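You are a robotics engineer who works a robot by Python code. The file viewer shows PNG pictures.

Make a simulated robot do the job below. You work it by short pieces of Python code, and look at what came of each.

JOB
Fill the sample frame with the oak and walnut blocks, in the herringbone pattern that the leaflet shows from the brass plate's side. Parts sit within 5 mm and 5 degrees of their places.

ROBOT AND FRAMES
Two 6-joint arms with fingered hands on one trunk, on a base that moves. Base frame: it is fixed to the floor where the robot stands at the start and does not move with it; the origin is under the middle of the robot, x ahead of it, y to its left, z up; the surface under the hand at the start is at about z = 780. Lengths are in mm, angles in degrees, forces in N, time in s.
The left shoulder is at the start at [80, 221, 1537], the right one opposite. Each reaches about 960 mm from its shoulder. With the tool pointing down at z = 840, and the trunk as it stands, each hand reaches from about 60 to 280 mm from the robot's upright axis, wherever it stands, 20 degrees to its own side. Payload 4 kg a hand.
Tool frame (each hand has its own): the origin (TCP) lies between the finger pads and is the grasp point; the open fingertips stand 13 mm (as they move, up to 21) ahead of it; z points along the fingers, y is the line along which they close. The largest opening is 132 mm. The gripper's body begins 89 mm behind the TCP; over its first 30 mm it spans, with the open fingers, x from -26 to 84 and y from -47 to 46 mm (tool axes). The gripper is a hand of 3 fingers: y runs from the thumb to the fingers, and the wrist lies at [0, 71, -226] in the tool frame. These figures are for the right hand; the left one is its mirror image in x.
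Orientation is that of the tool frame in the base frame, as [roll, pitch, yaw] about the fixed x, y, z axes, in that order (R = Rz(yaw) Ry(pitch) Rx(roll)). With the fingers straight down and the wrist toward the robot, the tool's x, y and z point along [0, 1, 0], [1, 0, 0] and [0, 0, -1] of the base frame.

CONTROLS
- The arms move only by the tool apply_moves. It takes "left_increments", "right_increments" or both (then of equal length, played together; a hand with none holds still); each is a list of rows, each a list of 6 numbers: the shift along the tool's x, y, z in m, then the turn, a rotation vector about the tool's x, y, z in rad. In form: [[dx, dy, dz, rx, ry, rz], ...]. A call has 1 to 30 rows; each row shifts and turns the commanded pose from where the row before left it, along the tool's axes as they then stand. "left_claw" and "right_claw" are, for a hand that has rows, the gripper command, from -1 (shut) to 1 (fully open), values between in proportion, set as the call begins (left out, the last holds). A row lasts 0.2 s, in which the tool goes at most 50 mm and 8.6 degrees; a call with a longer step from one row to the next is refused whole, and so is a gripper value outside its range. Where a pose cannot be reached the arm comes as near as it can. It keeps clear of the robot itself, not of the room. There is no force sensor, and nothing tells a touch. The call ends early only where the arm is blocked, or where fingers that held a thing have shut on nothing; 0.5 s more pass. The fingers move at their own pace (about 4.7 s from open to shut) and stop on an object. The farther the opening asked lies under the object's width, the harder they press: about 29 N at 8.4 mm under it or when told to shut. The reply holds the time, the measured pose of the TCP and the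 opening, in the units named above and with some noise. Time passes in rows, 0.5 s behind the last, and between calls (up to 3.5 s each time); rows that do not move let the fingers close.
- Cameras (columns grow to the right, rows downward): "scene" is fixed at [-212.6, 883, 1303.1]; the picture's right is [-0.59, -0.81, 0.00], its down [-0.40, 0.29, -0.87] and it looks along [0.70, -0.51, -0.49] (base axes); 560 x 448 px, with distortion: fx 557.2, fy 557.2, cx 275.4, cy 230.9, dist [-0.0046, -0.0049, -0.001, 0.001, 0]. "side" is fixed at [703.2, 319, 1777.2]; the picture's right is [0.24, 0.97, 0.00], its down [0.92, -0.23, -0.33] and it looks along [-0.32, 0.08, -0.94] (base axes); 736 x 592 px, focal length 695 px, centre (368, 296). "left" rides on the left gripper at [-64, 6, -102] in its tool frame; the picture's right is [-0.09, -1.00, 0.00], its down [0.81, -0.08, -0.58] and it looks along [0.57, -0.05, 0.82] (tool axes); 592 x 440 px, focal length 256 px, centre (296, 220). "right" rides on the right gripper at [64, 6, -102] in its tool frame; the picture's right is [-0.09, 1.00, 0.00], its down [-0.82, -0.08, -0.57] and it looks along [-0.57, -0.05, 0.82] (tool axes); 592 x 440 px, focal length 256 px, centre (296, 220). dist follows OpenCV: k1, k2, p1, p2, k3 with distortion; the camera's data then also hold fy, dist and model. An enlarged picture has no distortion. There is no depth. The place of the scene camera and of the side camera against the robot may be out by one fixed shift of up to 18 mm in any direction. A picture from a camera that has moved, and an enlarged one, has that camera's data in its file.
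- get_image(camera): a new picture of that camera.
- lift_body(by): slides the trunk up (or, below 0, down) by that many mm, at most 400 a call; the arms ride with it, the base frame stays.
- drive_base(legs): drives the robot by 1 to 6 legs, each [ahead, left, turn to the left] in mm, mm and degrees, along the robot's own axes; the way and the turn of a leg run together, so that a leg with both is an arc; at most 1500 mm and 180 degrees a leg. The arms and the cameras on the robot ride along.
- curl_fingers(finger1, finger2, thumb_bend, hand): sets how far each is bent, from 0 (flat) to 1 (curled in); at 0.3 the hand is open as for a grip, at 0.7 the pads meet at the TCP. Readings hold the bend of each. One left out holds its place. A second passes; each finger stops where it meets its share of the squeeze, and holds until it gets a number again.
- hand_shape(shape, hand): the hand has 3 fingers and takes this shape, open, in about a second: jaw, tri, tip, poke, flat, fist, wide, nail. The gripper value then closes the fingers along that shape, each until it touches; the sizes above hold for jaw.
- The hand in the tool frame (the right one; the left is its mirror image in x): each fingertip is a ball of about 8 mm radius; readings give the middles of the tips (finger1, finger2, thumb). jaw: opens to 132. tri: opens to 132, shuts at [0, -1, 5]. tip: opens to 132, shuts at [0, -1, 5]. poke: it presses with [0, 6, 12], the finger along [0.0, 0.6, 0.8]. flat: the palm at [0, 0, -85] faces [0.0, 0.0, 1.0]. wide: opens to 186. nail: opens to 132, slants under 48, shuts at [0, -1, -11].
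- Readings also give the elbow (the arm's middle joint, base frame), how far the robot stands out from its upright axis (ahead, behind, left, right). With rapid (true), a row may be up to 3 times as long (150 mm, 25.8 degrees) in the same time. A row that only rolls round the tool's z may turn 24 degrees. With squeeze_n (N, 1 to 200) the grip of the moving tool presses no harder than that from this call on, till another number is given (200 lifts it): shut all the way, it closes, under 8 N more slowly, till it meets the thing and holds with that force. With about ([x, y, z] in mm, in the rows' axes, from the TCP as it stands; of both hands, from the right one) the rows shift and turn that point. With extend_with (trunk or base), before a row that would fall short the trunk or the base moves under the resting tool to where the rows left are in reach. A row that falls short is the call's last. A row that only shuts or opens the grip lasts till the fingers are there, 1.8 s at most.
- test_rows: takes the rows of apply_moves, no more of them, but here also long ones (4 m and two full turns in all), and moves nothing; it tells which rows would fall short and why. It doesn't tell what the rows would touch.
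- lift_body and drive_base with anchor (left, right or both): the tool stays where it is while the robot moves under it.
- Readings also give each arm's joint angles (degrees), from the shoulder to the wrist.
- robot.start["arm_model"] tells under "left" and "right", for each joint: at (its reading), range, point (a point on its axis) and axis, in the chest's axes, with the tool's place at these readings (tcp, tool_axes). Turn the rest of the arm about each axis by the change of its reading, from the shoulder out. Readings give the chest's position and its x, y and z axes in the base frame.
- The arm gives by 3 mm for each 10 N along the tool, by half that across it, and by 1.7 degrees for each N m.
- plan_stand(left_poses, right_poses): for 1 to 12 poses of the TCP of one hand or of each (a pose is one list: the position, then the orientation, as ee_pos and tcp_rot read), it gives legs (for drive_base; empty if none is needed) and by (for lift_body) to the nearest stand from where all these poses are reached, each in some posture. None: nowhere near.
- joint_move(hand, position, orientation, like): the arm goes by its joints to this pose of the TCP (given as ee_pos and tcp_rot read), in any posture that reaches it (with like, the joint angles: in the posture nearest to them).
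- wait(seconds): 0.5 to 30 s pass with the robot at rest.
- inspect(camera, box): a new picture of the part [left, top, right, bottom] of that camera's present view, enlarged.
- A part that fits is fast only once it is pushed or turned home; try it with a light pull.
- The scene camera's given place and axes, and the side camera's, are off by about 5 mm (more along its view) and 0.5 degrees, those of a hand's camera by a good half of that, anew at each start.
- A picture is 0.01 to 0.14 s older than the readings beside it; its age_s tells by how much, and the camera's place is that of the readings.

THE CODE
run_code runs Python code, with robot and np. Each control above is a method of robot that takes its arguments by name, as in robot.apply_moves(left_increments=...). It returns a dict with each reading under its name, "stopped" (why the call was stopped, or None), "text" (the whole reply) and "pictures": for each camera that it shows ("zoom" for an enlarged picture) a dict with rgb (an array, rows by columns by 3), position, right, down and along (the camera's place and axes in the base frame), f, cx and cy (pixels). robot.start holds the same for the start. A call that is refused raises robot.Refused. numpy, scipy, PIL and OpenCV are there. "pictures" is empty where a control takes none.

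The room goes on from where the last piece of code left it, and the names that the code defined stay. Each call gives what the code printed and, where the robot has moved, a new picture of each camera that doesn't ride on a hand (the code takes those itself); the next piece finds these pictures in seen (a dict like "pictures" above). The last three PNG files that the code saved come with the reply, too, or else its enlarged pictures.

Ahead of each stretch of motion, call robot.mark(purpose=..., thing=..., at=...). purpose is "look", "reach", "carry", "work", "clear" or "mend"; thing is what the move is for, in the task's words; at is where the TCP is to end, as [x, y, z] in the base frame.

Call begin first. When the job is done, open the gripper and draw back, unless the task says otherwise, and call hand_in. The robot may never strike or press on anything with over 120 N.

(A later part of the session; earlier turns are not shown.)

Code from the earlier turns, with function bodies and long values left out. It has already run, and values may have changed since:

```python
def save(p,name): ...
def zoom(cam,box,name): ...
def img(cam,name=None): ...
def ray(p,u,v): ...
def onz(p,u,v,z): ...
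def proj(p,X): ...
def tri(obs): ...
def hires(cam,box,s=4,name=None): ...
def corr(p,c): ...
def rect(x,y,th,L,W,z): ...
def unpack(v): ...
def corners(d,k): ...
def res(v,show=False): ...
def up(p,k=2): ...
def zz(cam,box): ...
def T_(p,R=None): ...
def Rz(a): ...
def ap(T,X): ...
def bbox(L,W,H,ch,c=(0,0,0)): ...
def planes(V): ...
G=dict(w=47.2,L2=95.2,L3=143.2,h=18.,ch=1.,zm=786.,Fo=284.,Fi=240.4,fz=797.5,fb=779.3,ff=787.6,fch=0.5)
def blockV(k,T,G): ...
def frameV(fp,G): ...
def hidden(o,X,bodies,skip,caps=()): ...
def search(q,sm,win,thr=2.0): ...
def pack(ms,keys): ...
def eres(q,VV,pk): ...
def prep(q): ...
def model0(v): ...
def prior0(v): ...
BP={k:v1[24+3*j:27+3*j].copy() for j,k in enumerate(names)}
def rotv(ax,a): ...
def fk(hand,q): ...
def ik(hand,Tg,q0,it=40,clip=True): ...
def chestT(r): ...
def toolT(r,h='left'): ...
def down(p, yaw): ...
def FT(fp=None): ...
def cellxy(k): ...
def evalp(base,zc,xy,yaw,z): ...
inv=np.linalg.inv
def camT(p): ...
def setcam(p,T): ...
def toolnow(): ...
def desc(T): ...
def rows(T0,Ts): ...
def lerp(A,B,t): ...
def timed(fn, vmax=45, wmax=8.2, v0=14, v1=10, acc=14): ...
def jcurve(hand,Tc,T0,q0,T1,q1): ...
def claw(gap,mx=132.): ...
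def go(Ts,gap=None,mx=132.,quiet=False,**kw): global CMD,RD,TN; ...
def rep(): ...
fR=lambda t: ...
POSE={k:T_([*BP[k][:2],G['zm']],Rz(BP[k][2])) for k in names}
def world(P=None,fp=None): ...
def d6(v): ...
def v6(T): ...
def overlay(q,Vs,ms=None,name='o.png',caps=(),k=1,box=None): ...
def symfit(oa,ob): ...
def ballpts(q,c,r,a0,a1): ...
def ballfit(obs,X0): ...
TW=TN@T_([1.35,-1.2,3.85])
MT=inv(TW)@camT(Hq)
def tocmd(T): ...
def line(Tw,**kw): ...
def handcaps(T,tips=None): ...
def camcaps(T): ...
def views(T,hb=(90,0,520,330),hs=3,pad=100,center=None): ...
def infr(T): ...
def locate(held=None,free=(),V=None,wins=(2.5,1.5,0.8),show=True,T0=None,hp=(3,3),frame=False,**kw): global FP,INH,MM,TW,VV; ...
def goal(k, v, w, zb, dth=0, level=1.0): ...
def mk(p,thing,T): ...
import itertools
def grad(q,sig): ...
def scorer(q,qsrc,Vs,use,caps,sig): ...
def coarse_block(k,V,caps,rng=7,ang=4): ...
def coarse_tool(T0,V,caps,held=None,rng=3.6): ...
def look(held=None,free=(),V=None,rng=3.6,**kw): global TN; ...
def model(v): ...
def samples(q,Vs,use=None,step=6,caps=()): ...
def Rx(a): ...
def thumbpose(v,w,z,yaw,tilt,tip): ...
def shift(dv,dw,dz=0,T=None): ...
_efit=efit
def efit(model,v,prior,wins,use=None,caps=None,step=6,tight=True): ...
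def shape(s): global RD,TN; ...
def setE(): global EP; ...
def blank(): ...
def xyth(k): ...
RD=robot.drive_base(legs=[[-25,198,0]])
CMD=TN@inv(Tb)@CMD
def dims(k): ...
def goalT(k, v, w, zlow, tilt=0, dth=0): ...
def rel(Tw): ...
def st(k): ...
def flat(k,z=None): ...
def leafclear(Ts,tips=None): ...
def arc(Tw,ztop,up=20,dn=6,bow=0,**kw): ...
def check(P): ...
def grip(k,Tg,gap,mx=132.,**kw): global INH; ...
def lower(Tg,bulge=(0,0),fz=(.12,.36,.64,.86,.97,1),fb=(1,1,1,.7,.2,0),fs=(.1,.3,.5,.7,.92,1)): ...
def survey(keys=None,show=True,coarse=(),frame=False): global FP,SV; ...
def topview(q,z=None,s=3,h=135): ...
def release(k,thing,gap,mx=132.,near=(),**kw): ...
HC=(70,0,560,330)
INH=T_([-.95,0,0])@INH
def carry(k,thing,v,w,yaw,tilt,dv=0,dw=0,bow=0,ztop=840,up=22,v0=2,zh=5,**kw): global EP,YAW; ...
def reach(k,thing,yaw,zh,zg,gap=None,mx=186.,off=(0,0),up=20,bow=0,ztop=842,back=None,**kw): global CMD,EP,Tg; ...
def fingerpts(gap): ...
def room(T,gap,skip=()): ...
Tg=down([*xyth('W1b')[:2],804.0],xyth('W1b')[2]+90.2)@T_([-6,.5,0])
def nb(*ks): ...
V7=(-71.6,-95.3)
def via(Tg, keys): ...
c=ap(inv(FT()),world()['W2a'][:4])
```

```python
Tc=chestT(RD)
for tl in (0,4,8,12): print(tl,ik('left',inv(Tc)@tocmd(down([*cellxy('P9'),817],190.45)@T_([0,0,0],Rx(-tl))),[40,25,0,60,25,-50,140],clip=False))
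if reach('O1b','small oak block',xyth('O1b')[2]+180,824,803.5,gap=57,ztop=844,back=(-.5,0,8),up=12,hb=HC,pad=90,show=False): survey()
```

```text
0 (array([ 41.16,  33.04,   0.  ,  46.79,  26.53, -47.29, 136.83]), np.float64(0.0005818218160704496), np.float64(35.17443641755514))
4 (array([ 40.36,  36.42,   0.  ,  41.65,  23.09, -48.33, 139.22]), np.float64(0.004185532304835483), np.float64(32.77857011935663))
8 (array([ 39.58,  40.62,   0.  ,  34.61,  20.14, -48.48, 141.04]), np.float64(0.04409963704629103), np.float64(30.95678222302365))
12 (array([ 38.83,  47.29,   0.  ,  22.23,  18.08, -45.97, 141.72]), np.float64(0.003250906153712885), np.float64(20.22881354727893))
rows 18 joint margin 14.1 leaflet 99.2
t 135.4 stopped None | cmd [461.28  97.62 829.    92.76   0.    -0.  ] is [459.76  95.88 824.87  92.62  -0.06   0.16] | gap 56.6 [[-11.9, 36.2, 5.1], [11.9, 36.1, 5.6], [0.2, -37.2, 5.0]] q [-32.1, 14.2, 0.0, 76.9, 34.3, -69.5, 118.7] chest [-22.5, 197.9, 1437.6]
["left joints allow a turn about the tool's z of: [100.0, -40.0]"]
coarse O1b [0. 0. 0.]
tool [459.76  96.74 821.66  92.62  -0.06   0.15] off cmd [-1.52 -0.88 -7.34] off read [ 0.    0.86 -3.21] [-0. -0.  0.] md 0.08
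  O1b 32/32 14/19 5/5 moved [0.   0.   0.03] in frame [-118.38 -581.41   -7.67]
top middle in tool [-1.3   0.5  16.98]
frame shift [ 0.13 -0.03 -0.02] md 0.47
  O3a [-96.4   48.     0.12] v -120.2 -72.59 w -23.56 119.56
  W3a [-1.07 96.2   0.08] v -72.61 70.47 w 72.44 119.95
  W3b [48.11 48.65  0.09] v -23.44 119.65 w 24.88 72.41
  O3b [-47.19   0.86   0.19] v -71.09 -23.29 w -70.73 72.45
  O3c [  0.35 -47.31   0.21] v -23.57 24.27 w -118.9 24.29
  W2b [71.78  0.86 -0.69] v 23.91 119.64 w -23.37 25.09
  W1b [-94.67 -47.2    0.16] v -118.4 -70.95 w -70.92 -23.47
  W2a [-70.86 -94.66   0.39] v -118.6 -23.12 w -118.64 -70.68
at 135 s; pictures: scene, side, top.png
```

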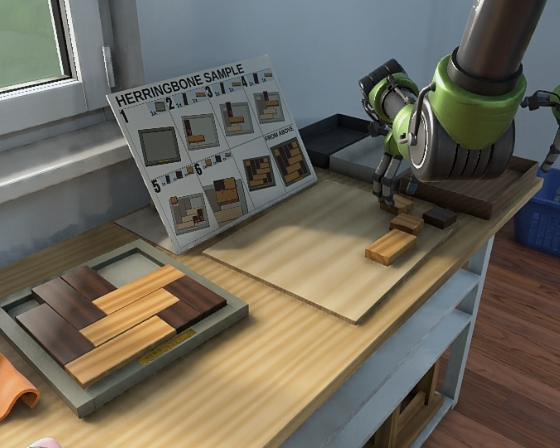

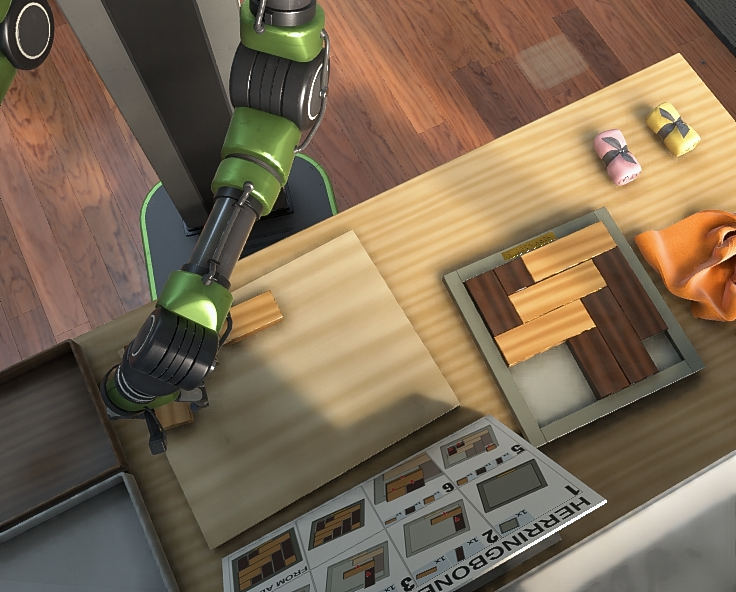

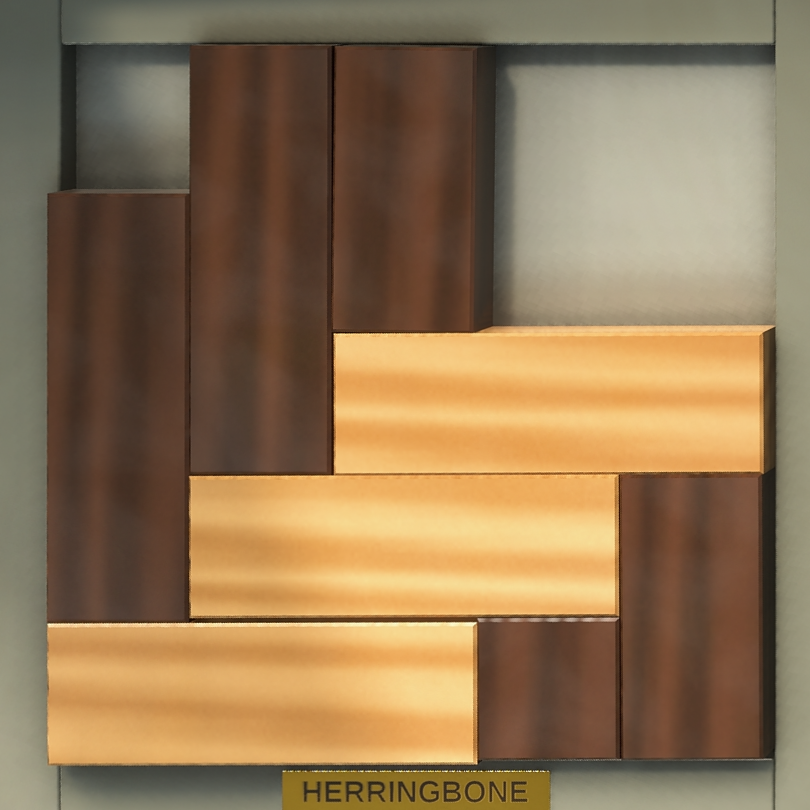

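```python
grip('O1b',down([*xyth('O1b')[:2],803.8],xyth('O1b')[2]+180),30,186,hb=HC,pad=80)
V9=(95.2,95.1)
if ap(INH,[0,0,18])[2]<-0.9: carry('O1b','small oak block',*V9,190.45,7.5,dw=2.2,ztop=842,zh=3.5,bow=20,hb=HC,pad=110,wins=(.7,))
```

```text
t 136.3 stopped None | cmd [462.51  98.19 811.14  92.8    0.    -0.  ] is [461.23  98.83 807.15  92.56  -0.06   0.22] | gap 56.6 [[-11.9, 36.2, 5.1], [11.9, 36.1, 5.6], [0.2, -37.2, 5.0]] q [-31.7, 14.6, 0.0, 73.4, 35.3, -67.2, 116.5] chest [-22.5, 197.8, 1437.6]
["left joints allow a turn about the tool's z of: [300.0, -40.0]"]
t 137.4 stopped None | cmd [462.51  98.19 811.14  92.8    0.    -0.  ] is [460.    99.37 807.12  92.65   0.03   0.19] | gap 43.2 [[-12.3, 29.5, 4.9], [12.0, 28.3, 4.9], [-0.2, -29.4, 2.1]] q [-31.7, 14.6, 0.0, 73.3, 35.3, -67.1, 116.5] chest [-22.6, 197.8, 1437.6]
["left joints allow a turn about the tool's z of: [300.0, -40.0]"]
tool [461.27  98.7  803.93  92.65   0.03   0.19] off cmd [-1.24  0.5  -7.22] off read [ 1.26 -0.67 -3.19] [-0.  0.  0.] md 0.12
  O1b 21/22 7/10 5/5 moved [-0.51 -1.02 -0.58 -3.82 -1.47  0.46] in frame [-118.85 -579.46   -7.3 ]
  top middle in tool [-0.18  0.97 -0.27] corner z [785.17 783.95 787.27 788.49]
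tip middles below top [5.73 5.64 2.85]
at 137 s; pictures: scene, side, o.png
```

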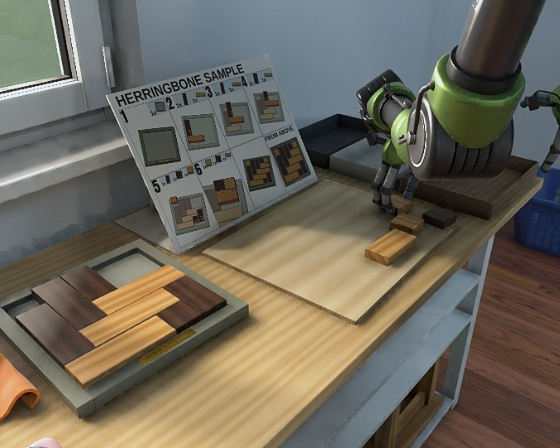

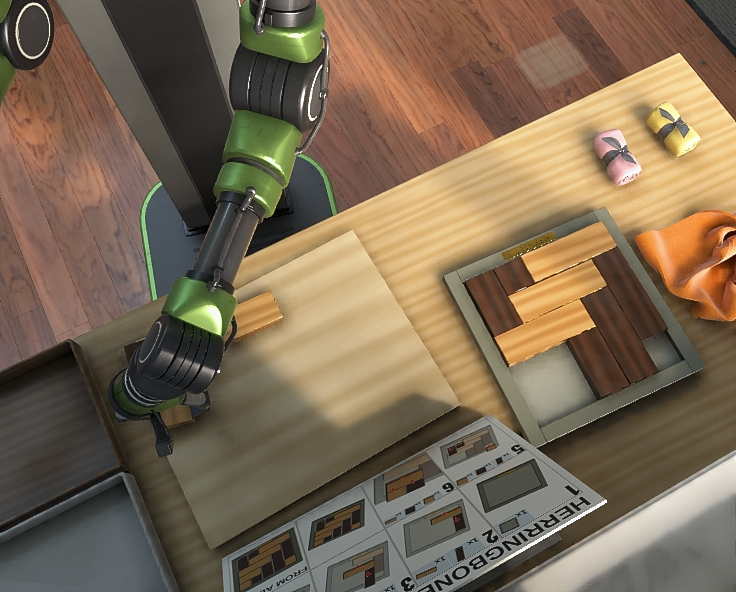

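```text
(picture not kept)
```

```python
def seat(k,P0,V=None,show=True):
    # multi-start fit of a just gripped block, scored on the hand camera
    global INH
    V=VV if V is None else V;q=setcam(V[0],TW@MT);hc=handcaps(TW);I0=inv(TW)@P0;best=None
    for dy,dz,rl in itertools.product((0.3,1.2),(-.3,-1.1),(0,2.)):
        c=ap(I0,[0,0,9]);Rm=Rx(rl);I=T_([0,dy-c[1],dz])@T_(c-Rm@c,Rm)@I0
        def model(v): Vs=world({**POSE,k:TW@I@d6(v)});return [(q,Vs),(V[1],Vs),(V[2],Vs)]
        v,sd,mss,md=_efit(model,np.zeros(6),lambda v:v/1.,[(.9,True),(.5,True),(.4,False),(.3,False)],use=[k],caps=[hc[:-3],hc,hc+camcaps(TW)],step=3)
        sc=sum(np.sqrt(m['g'])*np.exp(-.5*(m['off']/.6)**2)*(1 if m['sil'] else .6) for ms in mss for m in ms)
        if best is None or sc>best[0]: best=(sc,I@d6(v))
    INH=best[1];locate(k,V=V,T0=TW,wins=(.5,),show=show)
seat('O1b',T_([*BP['O1b'][:2],G['zm']],Rz(BP['O1b'][2])))
```

```text
tool [461.05  98.66 803.79  92.65   0.03   0.19] off cmd [-1.46  0.47 -7.35] off read [ 1.05 -0.71 -3.33] [-0. -0. -0.] md 0.07
  O1b 22/22 9/10 5/5 moved [-0.02  0.1   0.16  0.04 -0.06 -0.03] in frame [-118.25 -579.56   -7.41]
  top middle in tool [ 0.25  0.93 -1.37] corner z [787.7  786.58 786.6  787.72]
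at 137 s; pictures: o.png
```

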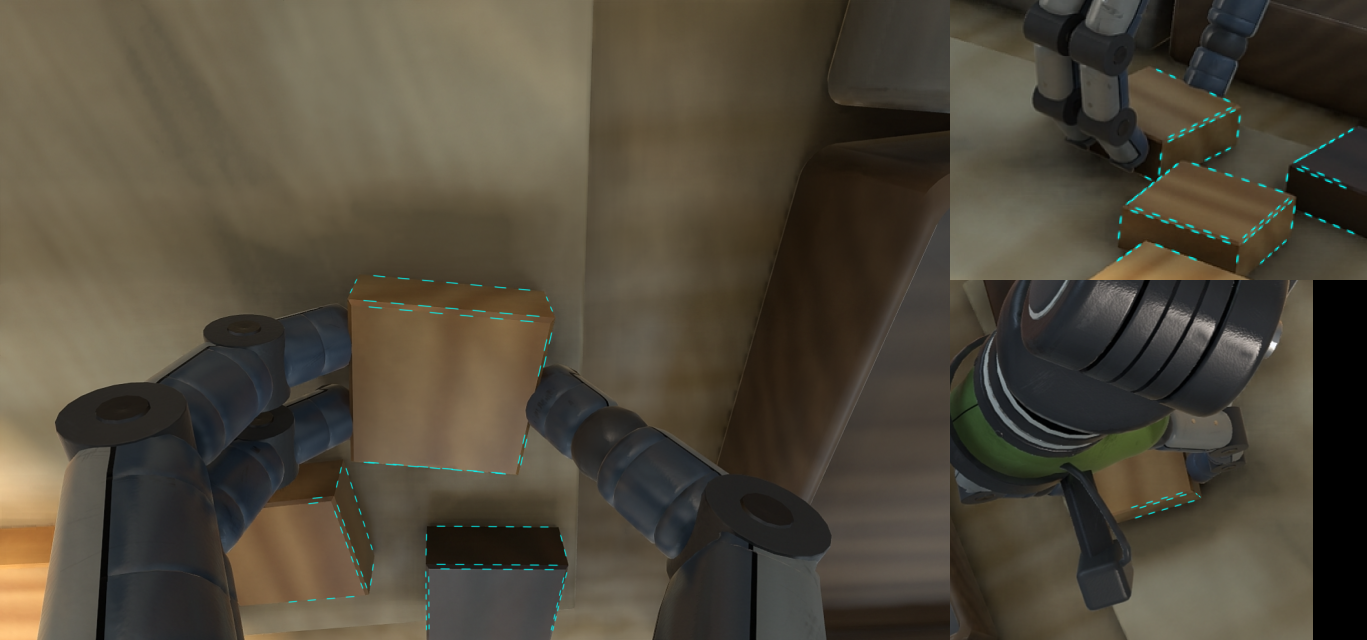

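```python
carry('O1b','small oak block',*V9,190.45,8,dw=2.2,ztop=842,zh=3.5,bow=20,hb=HC,pad=110,wins=(.7,))
```

```text
rows 23 joint margin 16.8 leaflet 48.2
t 143.3 stopped None | cmd [550.85 803.79 836.2  190.05  -9.33   0.23] is [549.01 803.36 833.89 190.02  -9.39   0.09] | gap 43.3 [[-12.4, 28.8, 4.6], [12.0, 28.3, 4.9], [-0.2, -29.4, 2.1]] q [39.6, 39.4, 0.0, 39.7, 18.4, -53.3, 142.8] chest [-20.2, 199.9, 1438.0]
["left joints allow a turn about the tool's z of: [20.0, -20.0]"]
tool [548.86 802.82 831.13 190.    -9.38   0.08] off cmd [-1.99 -0.97 -5.07] off read [-0.15 -0.54 -2.75] [ 0.01 -0.01  0.01] md 0.43
  O1b 22/22 6/6 14/17 moved [ 0.17 -0.19 -0.26 -0.25  0.15  0.01] in frame [93.11 96.01 -0.04]
  top middle in tool [ 0.36  0.7  -1.12] corner z [811.1  817.85 817.93 811.18]
bottom corners (v,w,z) [[116.54, 119.65, 811.1], [69.71, 119.69, 817.85], [69.69, 72.37, 817.93], [116.52, 72.34, 811.18]]
tip ends [[67.1, 109.0, 823.8], [67.4, 84.6, 823.4], [124.9, 96.4, 815.7]]
at 143 s; pictures: scene, side, o.png
```

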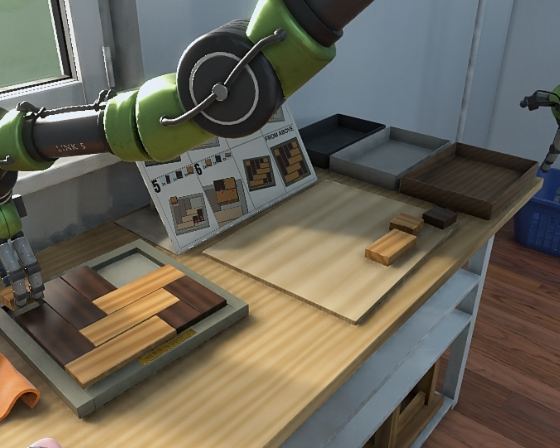

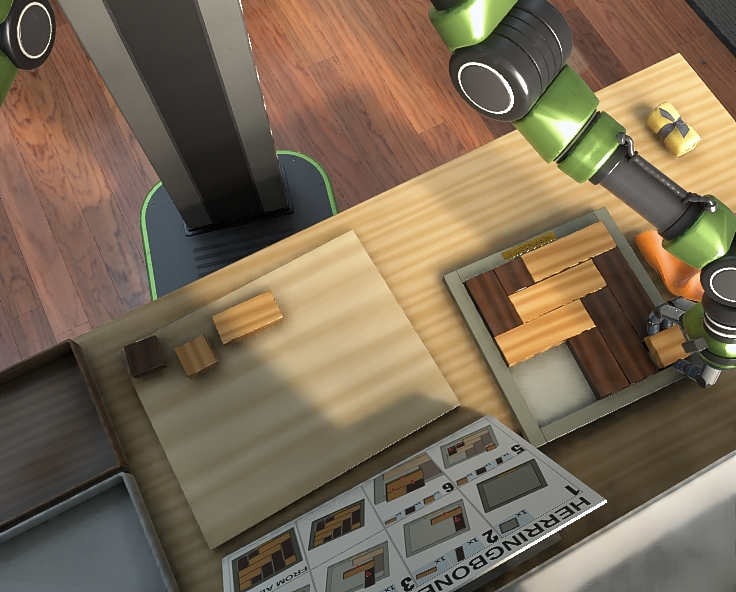

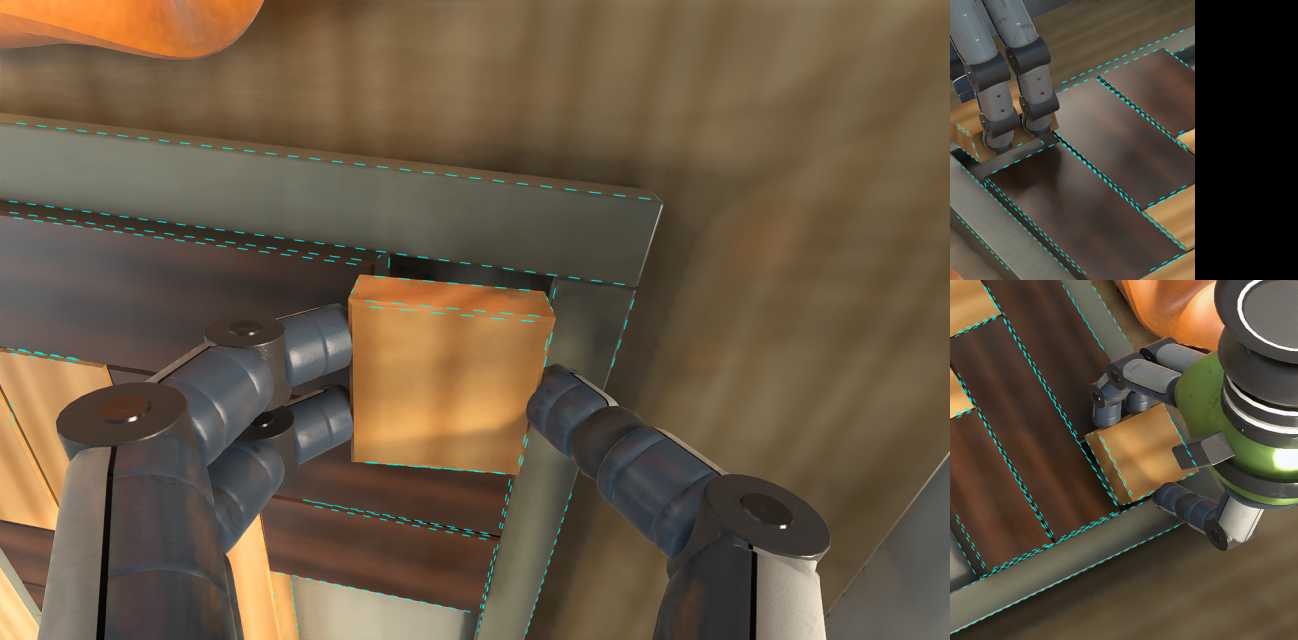

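```python
go([shift(1.0,1.1,-1.5),shift(1.5,1.4,-5),shift(1.6,1.0,-9.5),shift(1.6,-.2,-11.1),shift(1.6,-1.2,-11.4),shift(1.6,-1.4,-13.4),shift(1.6,-1.4,-14.6)])
look('O1b',hb=HC,pad=120,wins=(.7,),show=False);locate('O1b',['W3b','W2b'],V=VV,T0=TW,wins=(1.2,.7));st('O1b');nb('W3b','W2b')
```

```text
t 145.0 stopped None | cmd [552.68 802.7  821.6  190.05  -9.33   0.23] is [552.62 803.41 819.81 189.89  -9.48   0.1 ] | gap 43.3 [[-12.4, 28.8, 4.6], [12.0, 28.3, 4.9], [-0.2, -29.4, 2.1]] q [39.3, 41.8, 0.0, 32.9, 19.4, -49.0, 141.2] chest [-20.3, 200.0, 1438.1]
["left joints allow a turn about the tool's z of: [10.0, -20.0]"]
tool [551.82 802.07 816.98 189.96  -9.49   0.07] off cmd [-0.86 -0.64 -4.62] off read [-0.8  -1.35 -2.83] [-0.01 -0.01 -0.07] md 0.55
  O1b 23/23 0/6 7/8 moved [-0.08  0.25  0.32  0.25 -0.14 -0.1 ] in frame [95.82 94.99 -0.19]
  top middle in tool [ 0.19  0.83 -1.44] corner z [797.39 804.12 804.   797.27]
tool [551.72 802.12 817.37 189.96  -9.48   0.07] off cmd [-0.96 -0.59 -4.23] off read [-0.9  -1.3  -2.44] [ 0.01 -0.   -0.01] md 0.37
  O1b 22/22 6/6 5/7 moved [-0.   -0.05 -0.07 -0.06  0.13 -0.03] in frame [95.72 95.01 -0.21]
  W3b 13/17 14/24 37/39 moved [-0.03 -0.93 -0.45] in frame [48.08 47.72 -0.36]
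  W2b 16/16 8/14 20/36 moved [-0.02 -0.58  0.21] in frame [71.75  0.29 -0.47]
  top middle in tool [ 0.22  0.79 -1.36] corner z [797.63 804.46 804.39 797.57]
bottom corners (v,w,z) [[119.22, 118.58, 797.63], [72.4, 118.75, 804.46], [72.22, 71.44, 804.39], [119.04, 71.27, 797.57]]
tip ends [[69.8, 107.8, 810.1], [70.1, 83.4, 809.7], [127.5, 95.1, 801.9]]
W3b [[119.73, 70.93], [-23.28, 71.83], [-23.58, 24.52], [119.43, 23.62]]
W2b [[119.53, 23.55], [24.36, 24.34], [23.97, -22.98], [119.14, -23.76]]
at 145 s; pictures: scene, side, o.png
```

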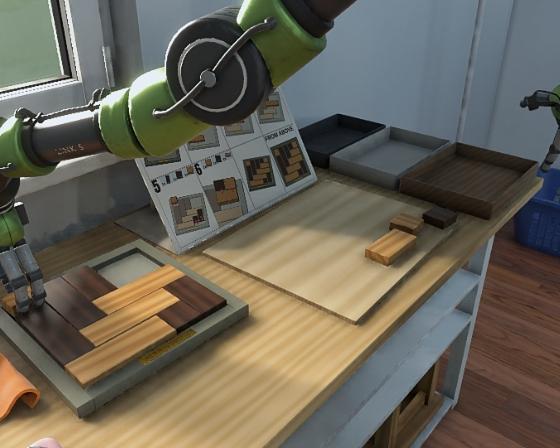

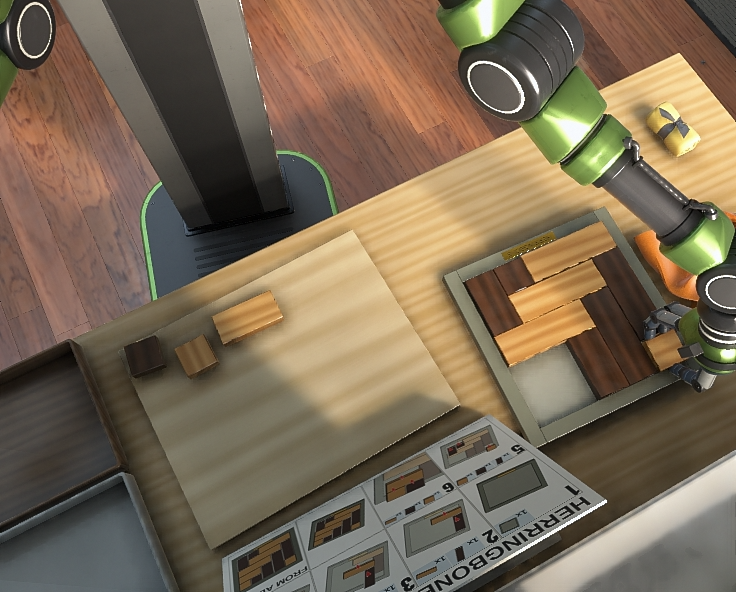

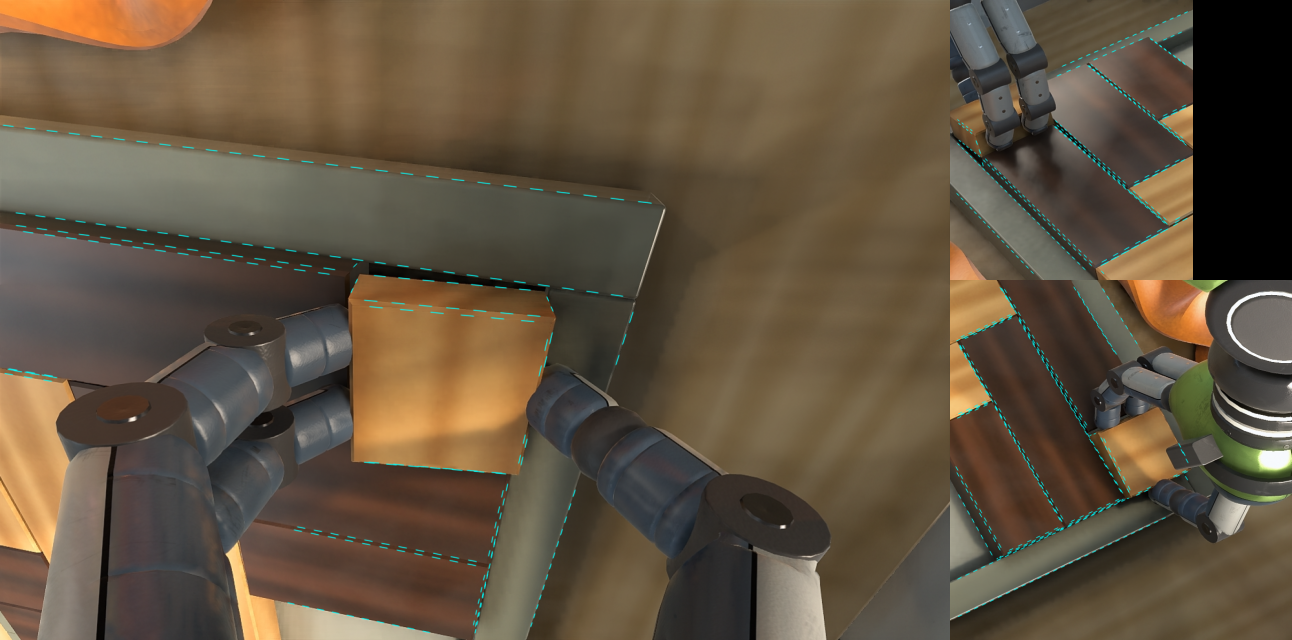

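```python
go([shift(-1.5,0,-1.1)]);release('O1b','small oak block',53,186,hb=HC,pad=110);st('O1b')
for ox,oy,g,dy,z in((0,1,100,0,803),(9,1,100,0,803),(10,1.5,100,0,803),(9,1,100,-4,803),(9,1,100,4,803),(8,1,101,-6,803),(10,1,101,-6,803)):
    T=down([*xyth('O2')[:2],z],102.2)@T_([ox,oy,0],Rz(-dy));print('O2',ox,oy,g,dy,room(T,g),ap(inv(POSE['O2'])@T,[[-12,55,0],[12,55,0],[0,-55,0]])[:,1])
```

```text
t 145.3 stopped None | cmd [551.2  802.43 820.5  190.05  -9.33   0.23] is [552.49 803.42 819.71 189.86  -9.48   0.1 ] | gap 43.3 [[-12.4, 28.8, 4.6], [12.0, 28.3, 4.9], [-0.2, -29.4, 2.1]] q [39.3, 41.8, 0.0, 32.8, 19.5, -49.0, 141.2] chest [-20.4, 200.0, 1438.1]
["left joints allow a turn about the tool's z of: [10.0, -20.0]"]
t 146.7 stopped None | cmd [551.2  802.43 820.5  190.05  -9.33   0.23] is [550.68 803.41 819.46 190.05  -9.26   0.08] | gap 52.2 [[-11.0, 34.4, 5.5], [11.2, 33.7, 5.2], [0.3, -33.1, 3.0]] q [39.5, 41.2, 0.0, 33.8, 19.5, -49.3, 141.1] chest [-22.9, 199.3, 1437.8]
["left joints allow a turn about the tool's z of: [10.0, -20.0]"]
coarse O1b [-1.   0.5  0. ]
tool [549.99 802.03 817.35 190.04  -9.25   0.07] off cmd [-1.21 -0.4  -3.16] off read [-0.69 -1.38 -2.11] [ 0.01 -0.01  0.02] md 0.4
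  O1b 17/18 1/2 10/14 moved [-0.22  0.18  0.09] in frame [94.5  95.7  -0.12]
bottom corners (v,w,z) [[118.21, 119.31, 790.05], [70.89, 119.4, 790.05], [70.79, 72.09, 790.05], [118.11, 71.99, 790.05]]
tip ends [[62.4, 106.7, 809.9], [63.0, 84.5, 810.1], [129.3, 94.9, 800.5]]
O2 0 1 100 0 {('O2', 'f'): 3.9, ('O2', 't'): 2.0, ('O1a', 't'): -1.3} [ 12.01 -11.99  -0.01]
O2 9 1 100 0 {('O2', 'f'): 3.9, ('O2', 't'): 2.0, ('O1a', 't'): -0.0} [  3.01 -20.99  -9.01]
O2 10 1.5 100 0 {('O2', 'f'): 4.4, ('O2', 't'): 1.5, ('O1a', 't'): 1.1} [  2.01 -21.99 -10.01]
O2 9 1 100 -4 {('O2', 'f'): 2.9, ('O2', 't'): 1.9, ('O1a', 't'): 4.2} [  6.82 -17.12 -12.85]
O2 9 1 100 4 {('O2', 'f'): 3.0, ('O2', 't'): 1.9, ('O1a', 't'): -0.6} [ -0.85 -24.8   -5.17]
O2 8 1 101 -6 {('O2', 'f'): 2.8, ('O2', 't'): 2.2, ('O1a', 't'): 4.9} [  9.69 -14.17 -13.76]
O2 10 1 101 -6 {('O2', 'f'): 2.8, ('O2', 't'): 2.2} [  7.69 -16.17 -15.76]
at 147 s; pictures: scene, side, o.png
```

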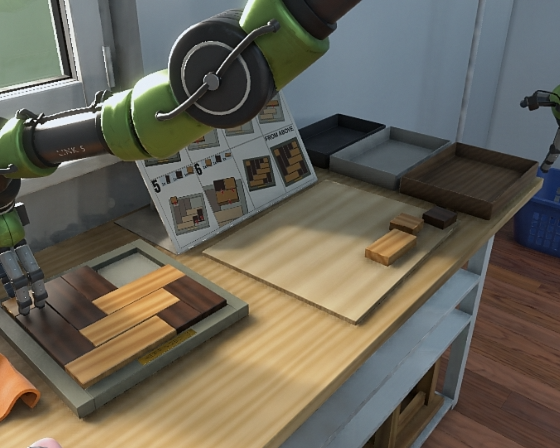

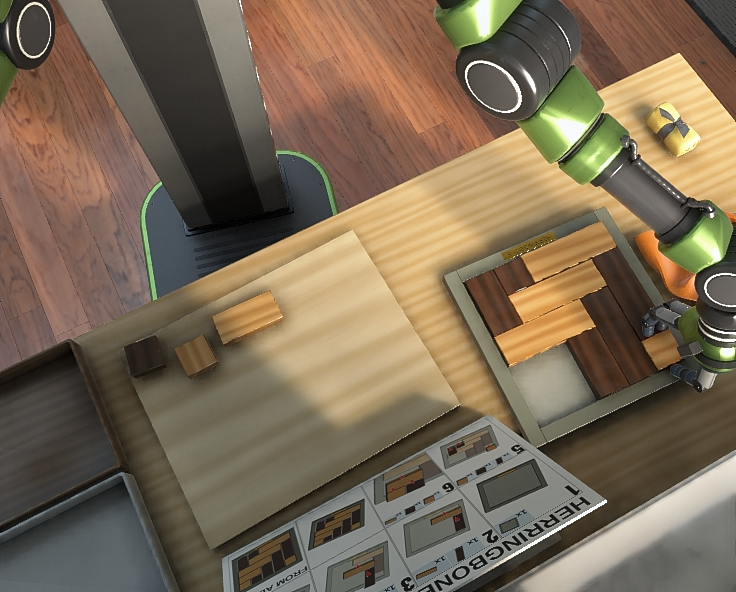

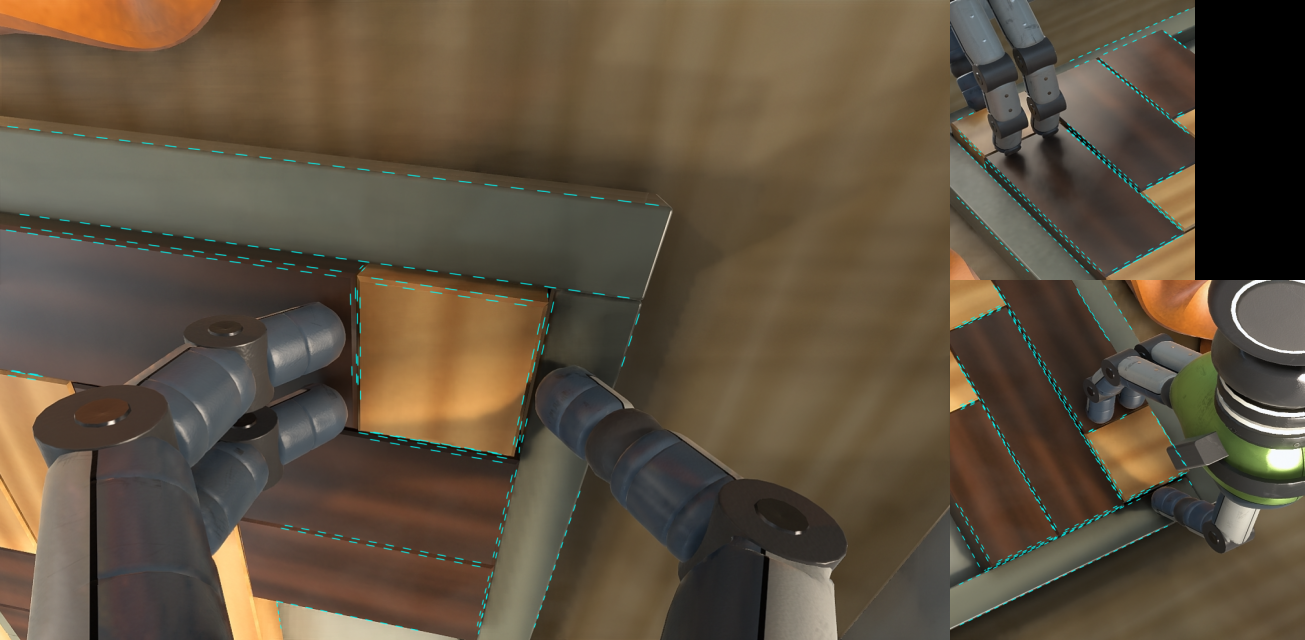

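```python
if reach('O2','two-cell oak block',xyth('O2')[2]+180-4,824,802.6,gap=102,off=(8,1.2),ztop=846,up=14,bow=10,hb=HC,pad=90): survey();print(room(T_([0,0,802.6-TW[2,3]])@TW,RD['left_finger_gap']),room(Tg,102))
```

```text
rows 19 joint margin 16.1 leaflet 85.7
t 151.5 stopped None | cmd [345.06 225.75 829.    98.21  -0.    -0.  ] is [344.81 225.39 826.16  97.95  -0.15  -0.11] | gap 100.0 [[-11.9, 58.2, 4.7], [11.8, 59.0, 4.8], [-0.1, -60.1, 4.1]] q [-23.8, -12.0, 0.0, 106.6, 34.4, -74.0, 118.1] chest [-22.9, 197.3, 1437.9]
["left joints allow a turn about the tool's z of: [60.0, -40.0]"]
coarse O2 [0. 0. 0.]
tool [344.84 225.81 822.47  97.95  -0.16  -0.11] off cmd [-0.22  0.06 -6.53] off read [ 0.03  0.42 -3.68] [-0.01 -0.    0.  ] md 0.11
  O2 47/48 29/32 23/25 moved [-0.01  0.01 -0.01] in frame [-201.43 -435.8     1.73]
top middle in tool [-7.85 -1.55 17.81]
frame shift [ 0.13 -0.01 -0.02] md 0.45
  O3a [-96.39  48.     0.11] v -120.19 -72.59 w -23.56 119.55
  W3a [-1.15 96.17  0.03] v -72.67 70.37 w 72.47 119.86
  W3b [48.05 47.73 -0.39] v -23.62 119.72 w 23.58 71.87
  O3b [-47.2    0.85   0.2 ] v -71.1 -23.29 w -70.74 72.44
  O3c [  0.35 -47.34   0.21] v -23.57 24.27 w -118.93 24.26
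  W2b [71.73  0.2  -0.54] v 23.92 119.53 w -23.9 24.31
  W1b [-94.7  -47.2    0.14] v -118.42 -70.99 w -70.91 -23.48
  W2a [-70.89 -94.61   0.32] v -118.6 -23.17 w -118.53 -70.69
  O1b [94.42 95.55 -0.17] v 70.69 118.15 w 71.83 119.28
{('O2', 'f'): 4.0, ('O2', 't'): 0.8, ('O1a', 't'): 3.8} {('O2', 'f'): 4.7, ('O2', 't'): 2.1, ('O1a', 't'): 3.3}
at 151 s; pictures: scene, side, o.png, top.png
```

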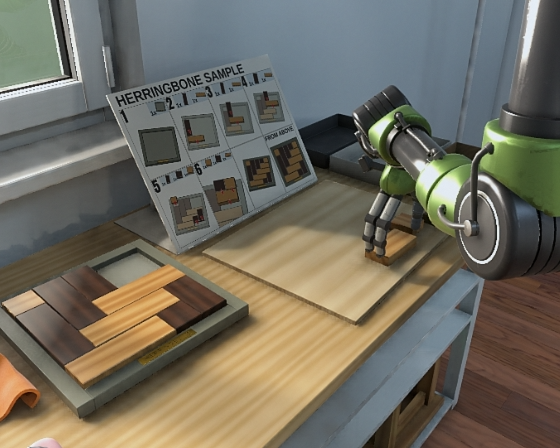

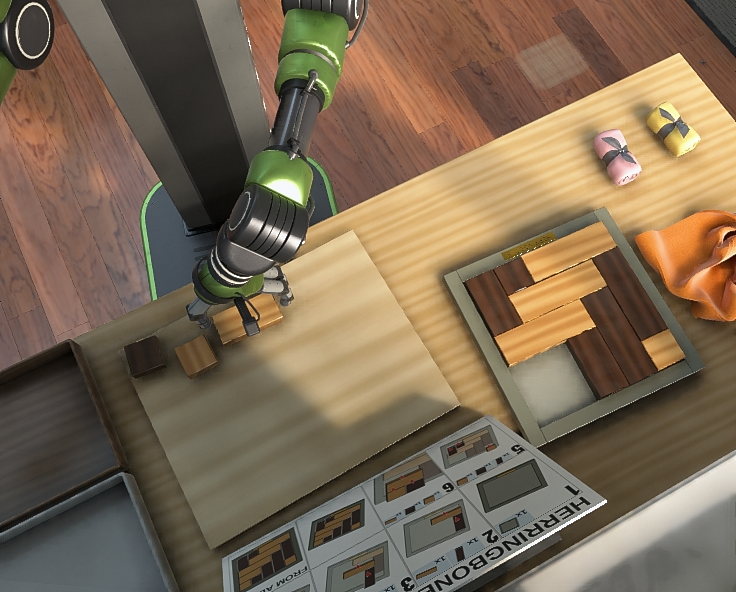

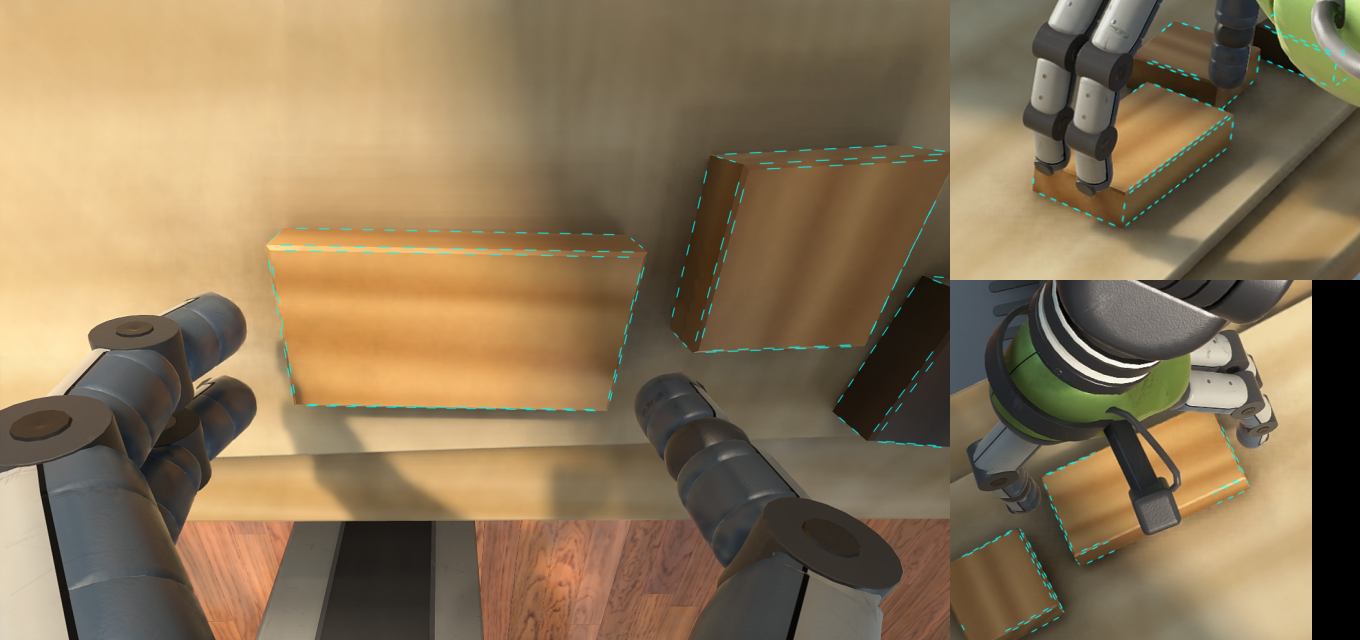

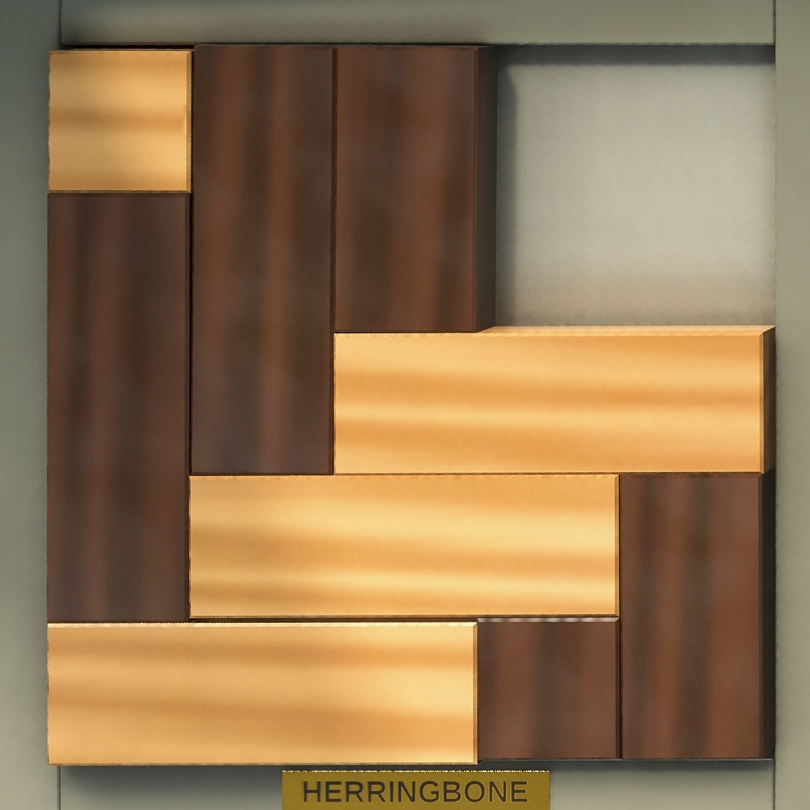

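```python
P0=POSE['O2'].copy();Tg=down([*xyth('O2')[:2],802.5],xyth('O2')[2]+180-3.8)@T_([8,-.6,0])
grip('O2',Tg,78,186,hb=HC,pad=90);seat('O2',P0)
```

```text
t 152.4 stopped None | cmd [345.26 223.59 809.03  98.4   -0.    -0.  ] is [345.   224.49 806.42  98.57  -0.08  -0.07] | gap 100.0 [[-11.9, 58.2, 4.7], [11.8, 59.0, 4.8], [-0.1, -60.1, 4.1]] q [-24.2, -11.7, 0.0, 103.1, 34.7, -70.9, 117.0] chest [-22.8, 197.3, 1437.9]
["left joints allow a turn about the tool's z of: [70.0, -40.0]"]
t 153.3 stopped None | cmd [345.26 223.59 809.03  98.4   -0.    -0.  ] is [344.98 224.56 806.26  98.56  -0.11  -0.11] | gap 89.5 [[-12.1, 54.6, 5.0], [12.4, 53.0, 6.0], [0.0, -51.6, 3.8]] q [-24.2, -11.7, 0.0, 103.1, 34.7, -70.8, 117.0] chest [-22.9, 197.2, 1437.9]
["left joints allow a turn about the tool's z of: [70.0, -40.0]"]
tool [344.71 223.95 802.59  98.55  -0.13  -0.12] off cmd [-0.54  0.36 -6.44] off read [-0.26 -0.61 -3.68] [-0.02 -0.    0.02] md 0.16
  O2 37/37 16/18 13/13 moved [-0.97  0.28 -0.12 -0.09 -0.19 -0.52] in frame [-201.42 -434.41    1.36]
  top middle in tool [-8.24  1.65 -2.08] corner z [786.73 786.62 786.59 786.7 ]
tip middles below top [6.96 8.01 6.03]
tool [344.73 223.96 802.61  98.53  -0.15  -0.12] off cmd [-0.53  0.37 -6.42] off read [-0.25 -0.6  -3.65] [-0.02 -0.    0.01] md 0.16
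  O2 37/37 16/18 13/13 moved [-0.01 -0.   -0.01  0.01 -0.01  0.01] in frame [-201.41 -434.41    1.35]
  top middle in tool [-8.23  1.65 -2.06] corner z [786.74 786.63 786.59 786.7 ]
at 153 s; pictures: scene, side, o.png
```

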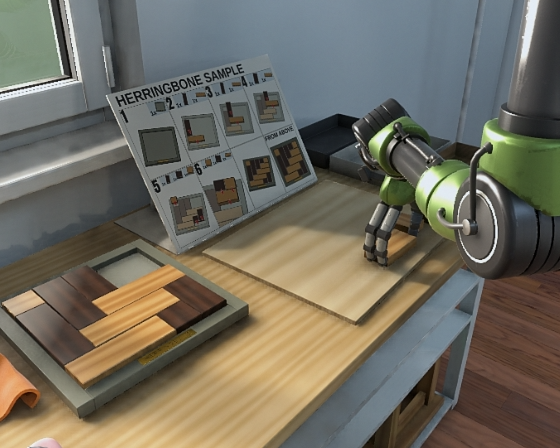

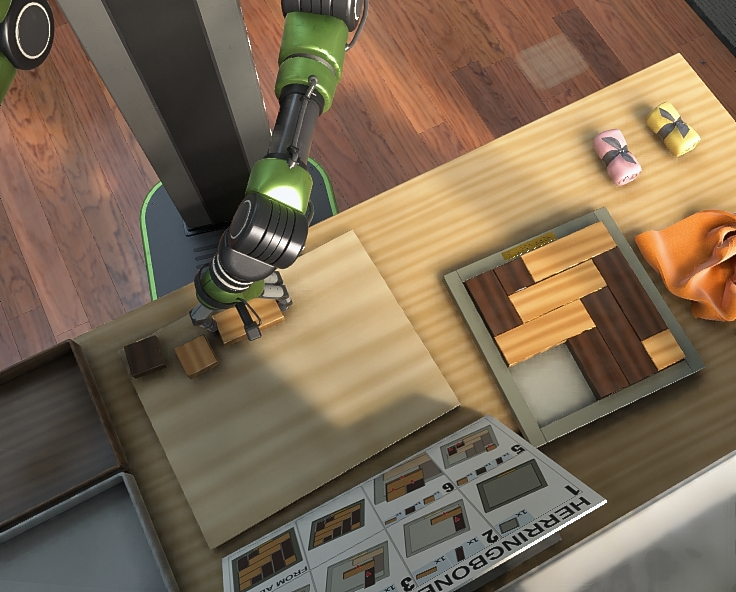

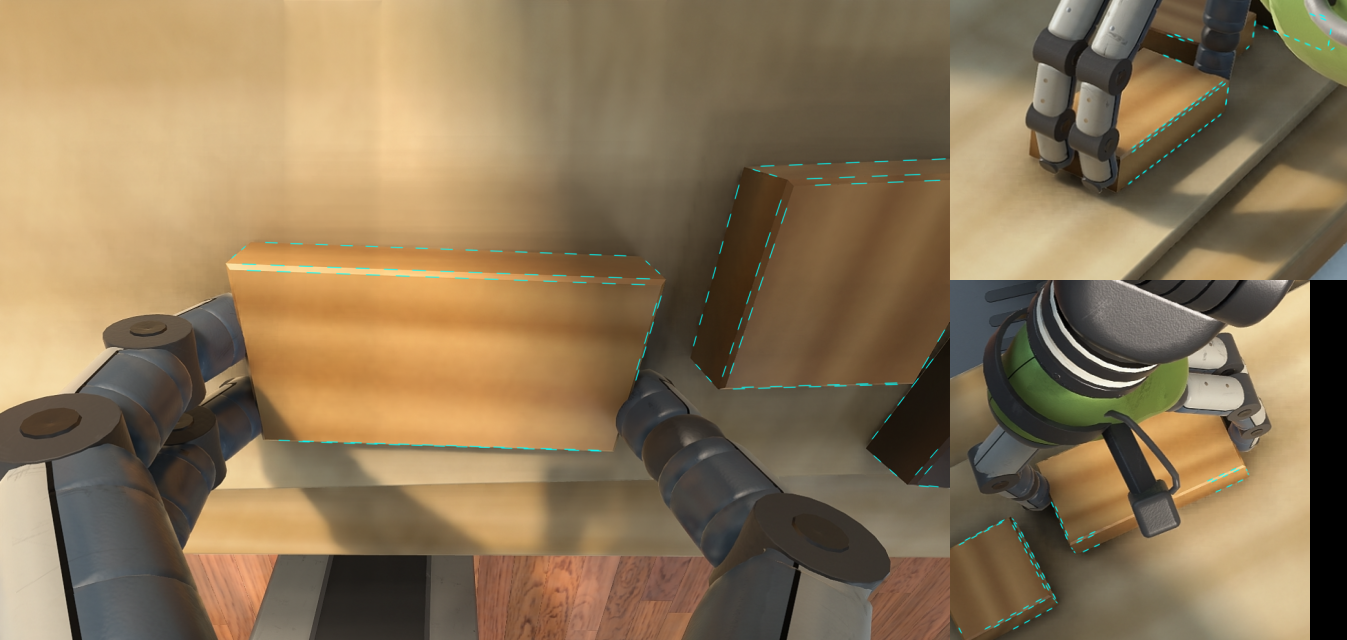

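```python
YAW=97.2;V12=(47.2,-70.9);mk('carry','two-cell oak block',goal('O2',*V12,G['ff']+8));I0=INH.copy()
go([shift(0,0,3),shift(0,0,7),shift(0,0,12)]);look('O2',hb=HC,pad=90,wins=(1.2,.7),show=False);blank()
if RD['stopped'] is None and np.abs(v6(inv(I0)@INH)).max()<1.0:
    carry('O2','two-cell oak block',*V12,97.2,4.8,dv=3,dw=-1.8,ztop=840,zh=3.5,up=10,v0=8,hb=HC,pad=110,wins=(.7,))
```

```text
t 154.5 stopped None | cmd [345.26 223.59 821.03  98.4   -0.    -0.  ] is [344.16 224.18 817.67  98.38  -0.24  -0.09] | gap 88.8 [[-12.1, 54.6, 5.0], [12.4, 53.0, 6.0], [0.0, -51.6, 3.8]] q [-24.2, -11.8, 0.0, 105.0, 34.3, -72.3, 118.2] chest [-22.8, 197.3, 1437.9]
["left joints allow a turn about the tool's z of: [70.0, -40.0]"]
tool [345.   223.41 813.93  98.4   -0.25  -0.09] off cmd [-0.26 -0.17 -7.09] off read [ 0.83 -0.77 -3.74] [-0.01  0.   -0.02] md 0.13
  O2 37/37 18/18 8/13 moved [ 0.06 -0.08 -0.01 -0.16 -0.43  0.04] in frame [-201.33 -435.05    1.26]
  top middle in tool [-8.19  1.71 -2.04] corner z [798.25 797.58 797.7  798.36]
rows 16 joint margin 11.7 leaflet 55.9
t 158.3 stopped None | cmd [526.51 623.41 836.32  97.13  -5.44   0.07] is [525.28 623.99 834.84  97.14  -5.54   0.31] | gap 88.7 [[-12.1, 54.6, 5.0], [12.4, 53.0, 6.0], [0.0, -51.6, 3.8]] q [28.8, 24.0, 0.0, 65.2, 32.4, -101.4, 71.5] chest [-22.0, 199.5, 1438.0]
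["left joints allow a turn about the tool's z of: [30.0, -100.0]"]
tool [525.03 623.51 830.97  97.13  -5.55   0.32] off cmd [-1.48  0.1  -5.36] off read [-0.25 -0.48 -3.87] [-0.01  0.02  0.01] md 0.31
  O2 37/37 30/30 13/13 moved [ 0.05 -0.01 -0.04  0.01 -0.01 -0.01] in frame [ 48.38 -73.07  -0.  ]
  top middle in tool [-8.18  1.66 -2.  ] corner z [810.95 819.1  819.29 811.14]
bottom corners (v,w,z) [[72.03, -120.47, 810.95], [72.03, -25.65, 819.1], [24.72, -25.66, 819.29], [24.72, -120.48, 811.14]]
tip ends [[55.4, -21.6, 823.7], [30.9, -21.6, 822.7], [37.2, -126.5, 813.6]]
at 158 s; pictures: scene, side, o.png
```

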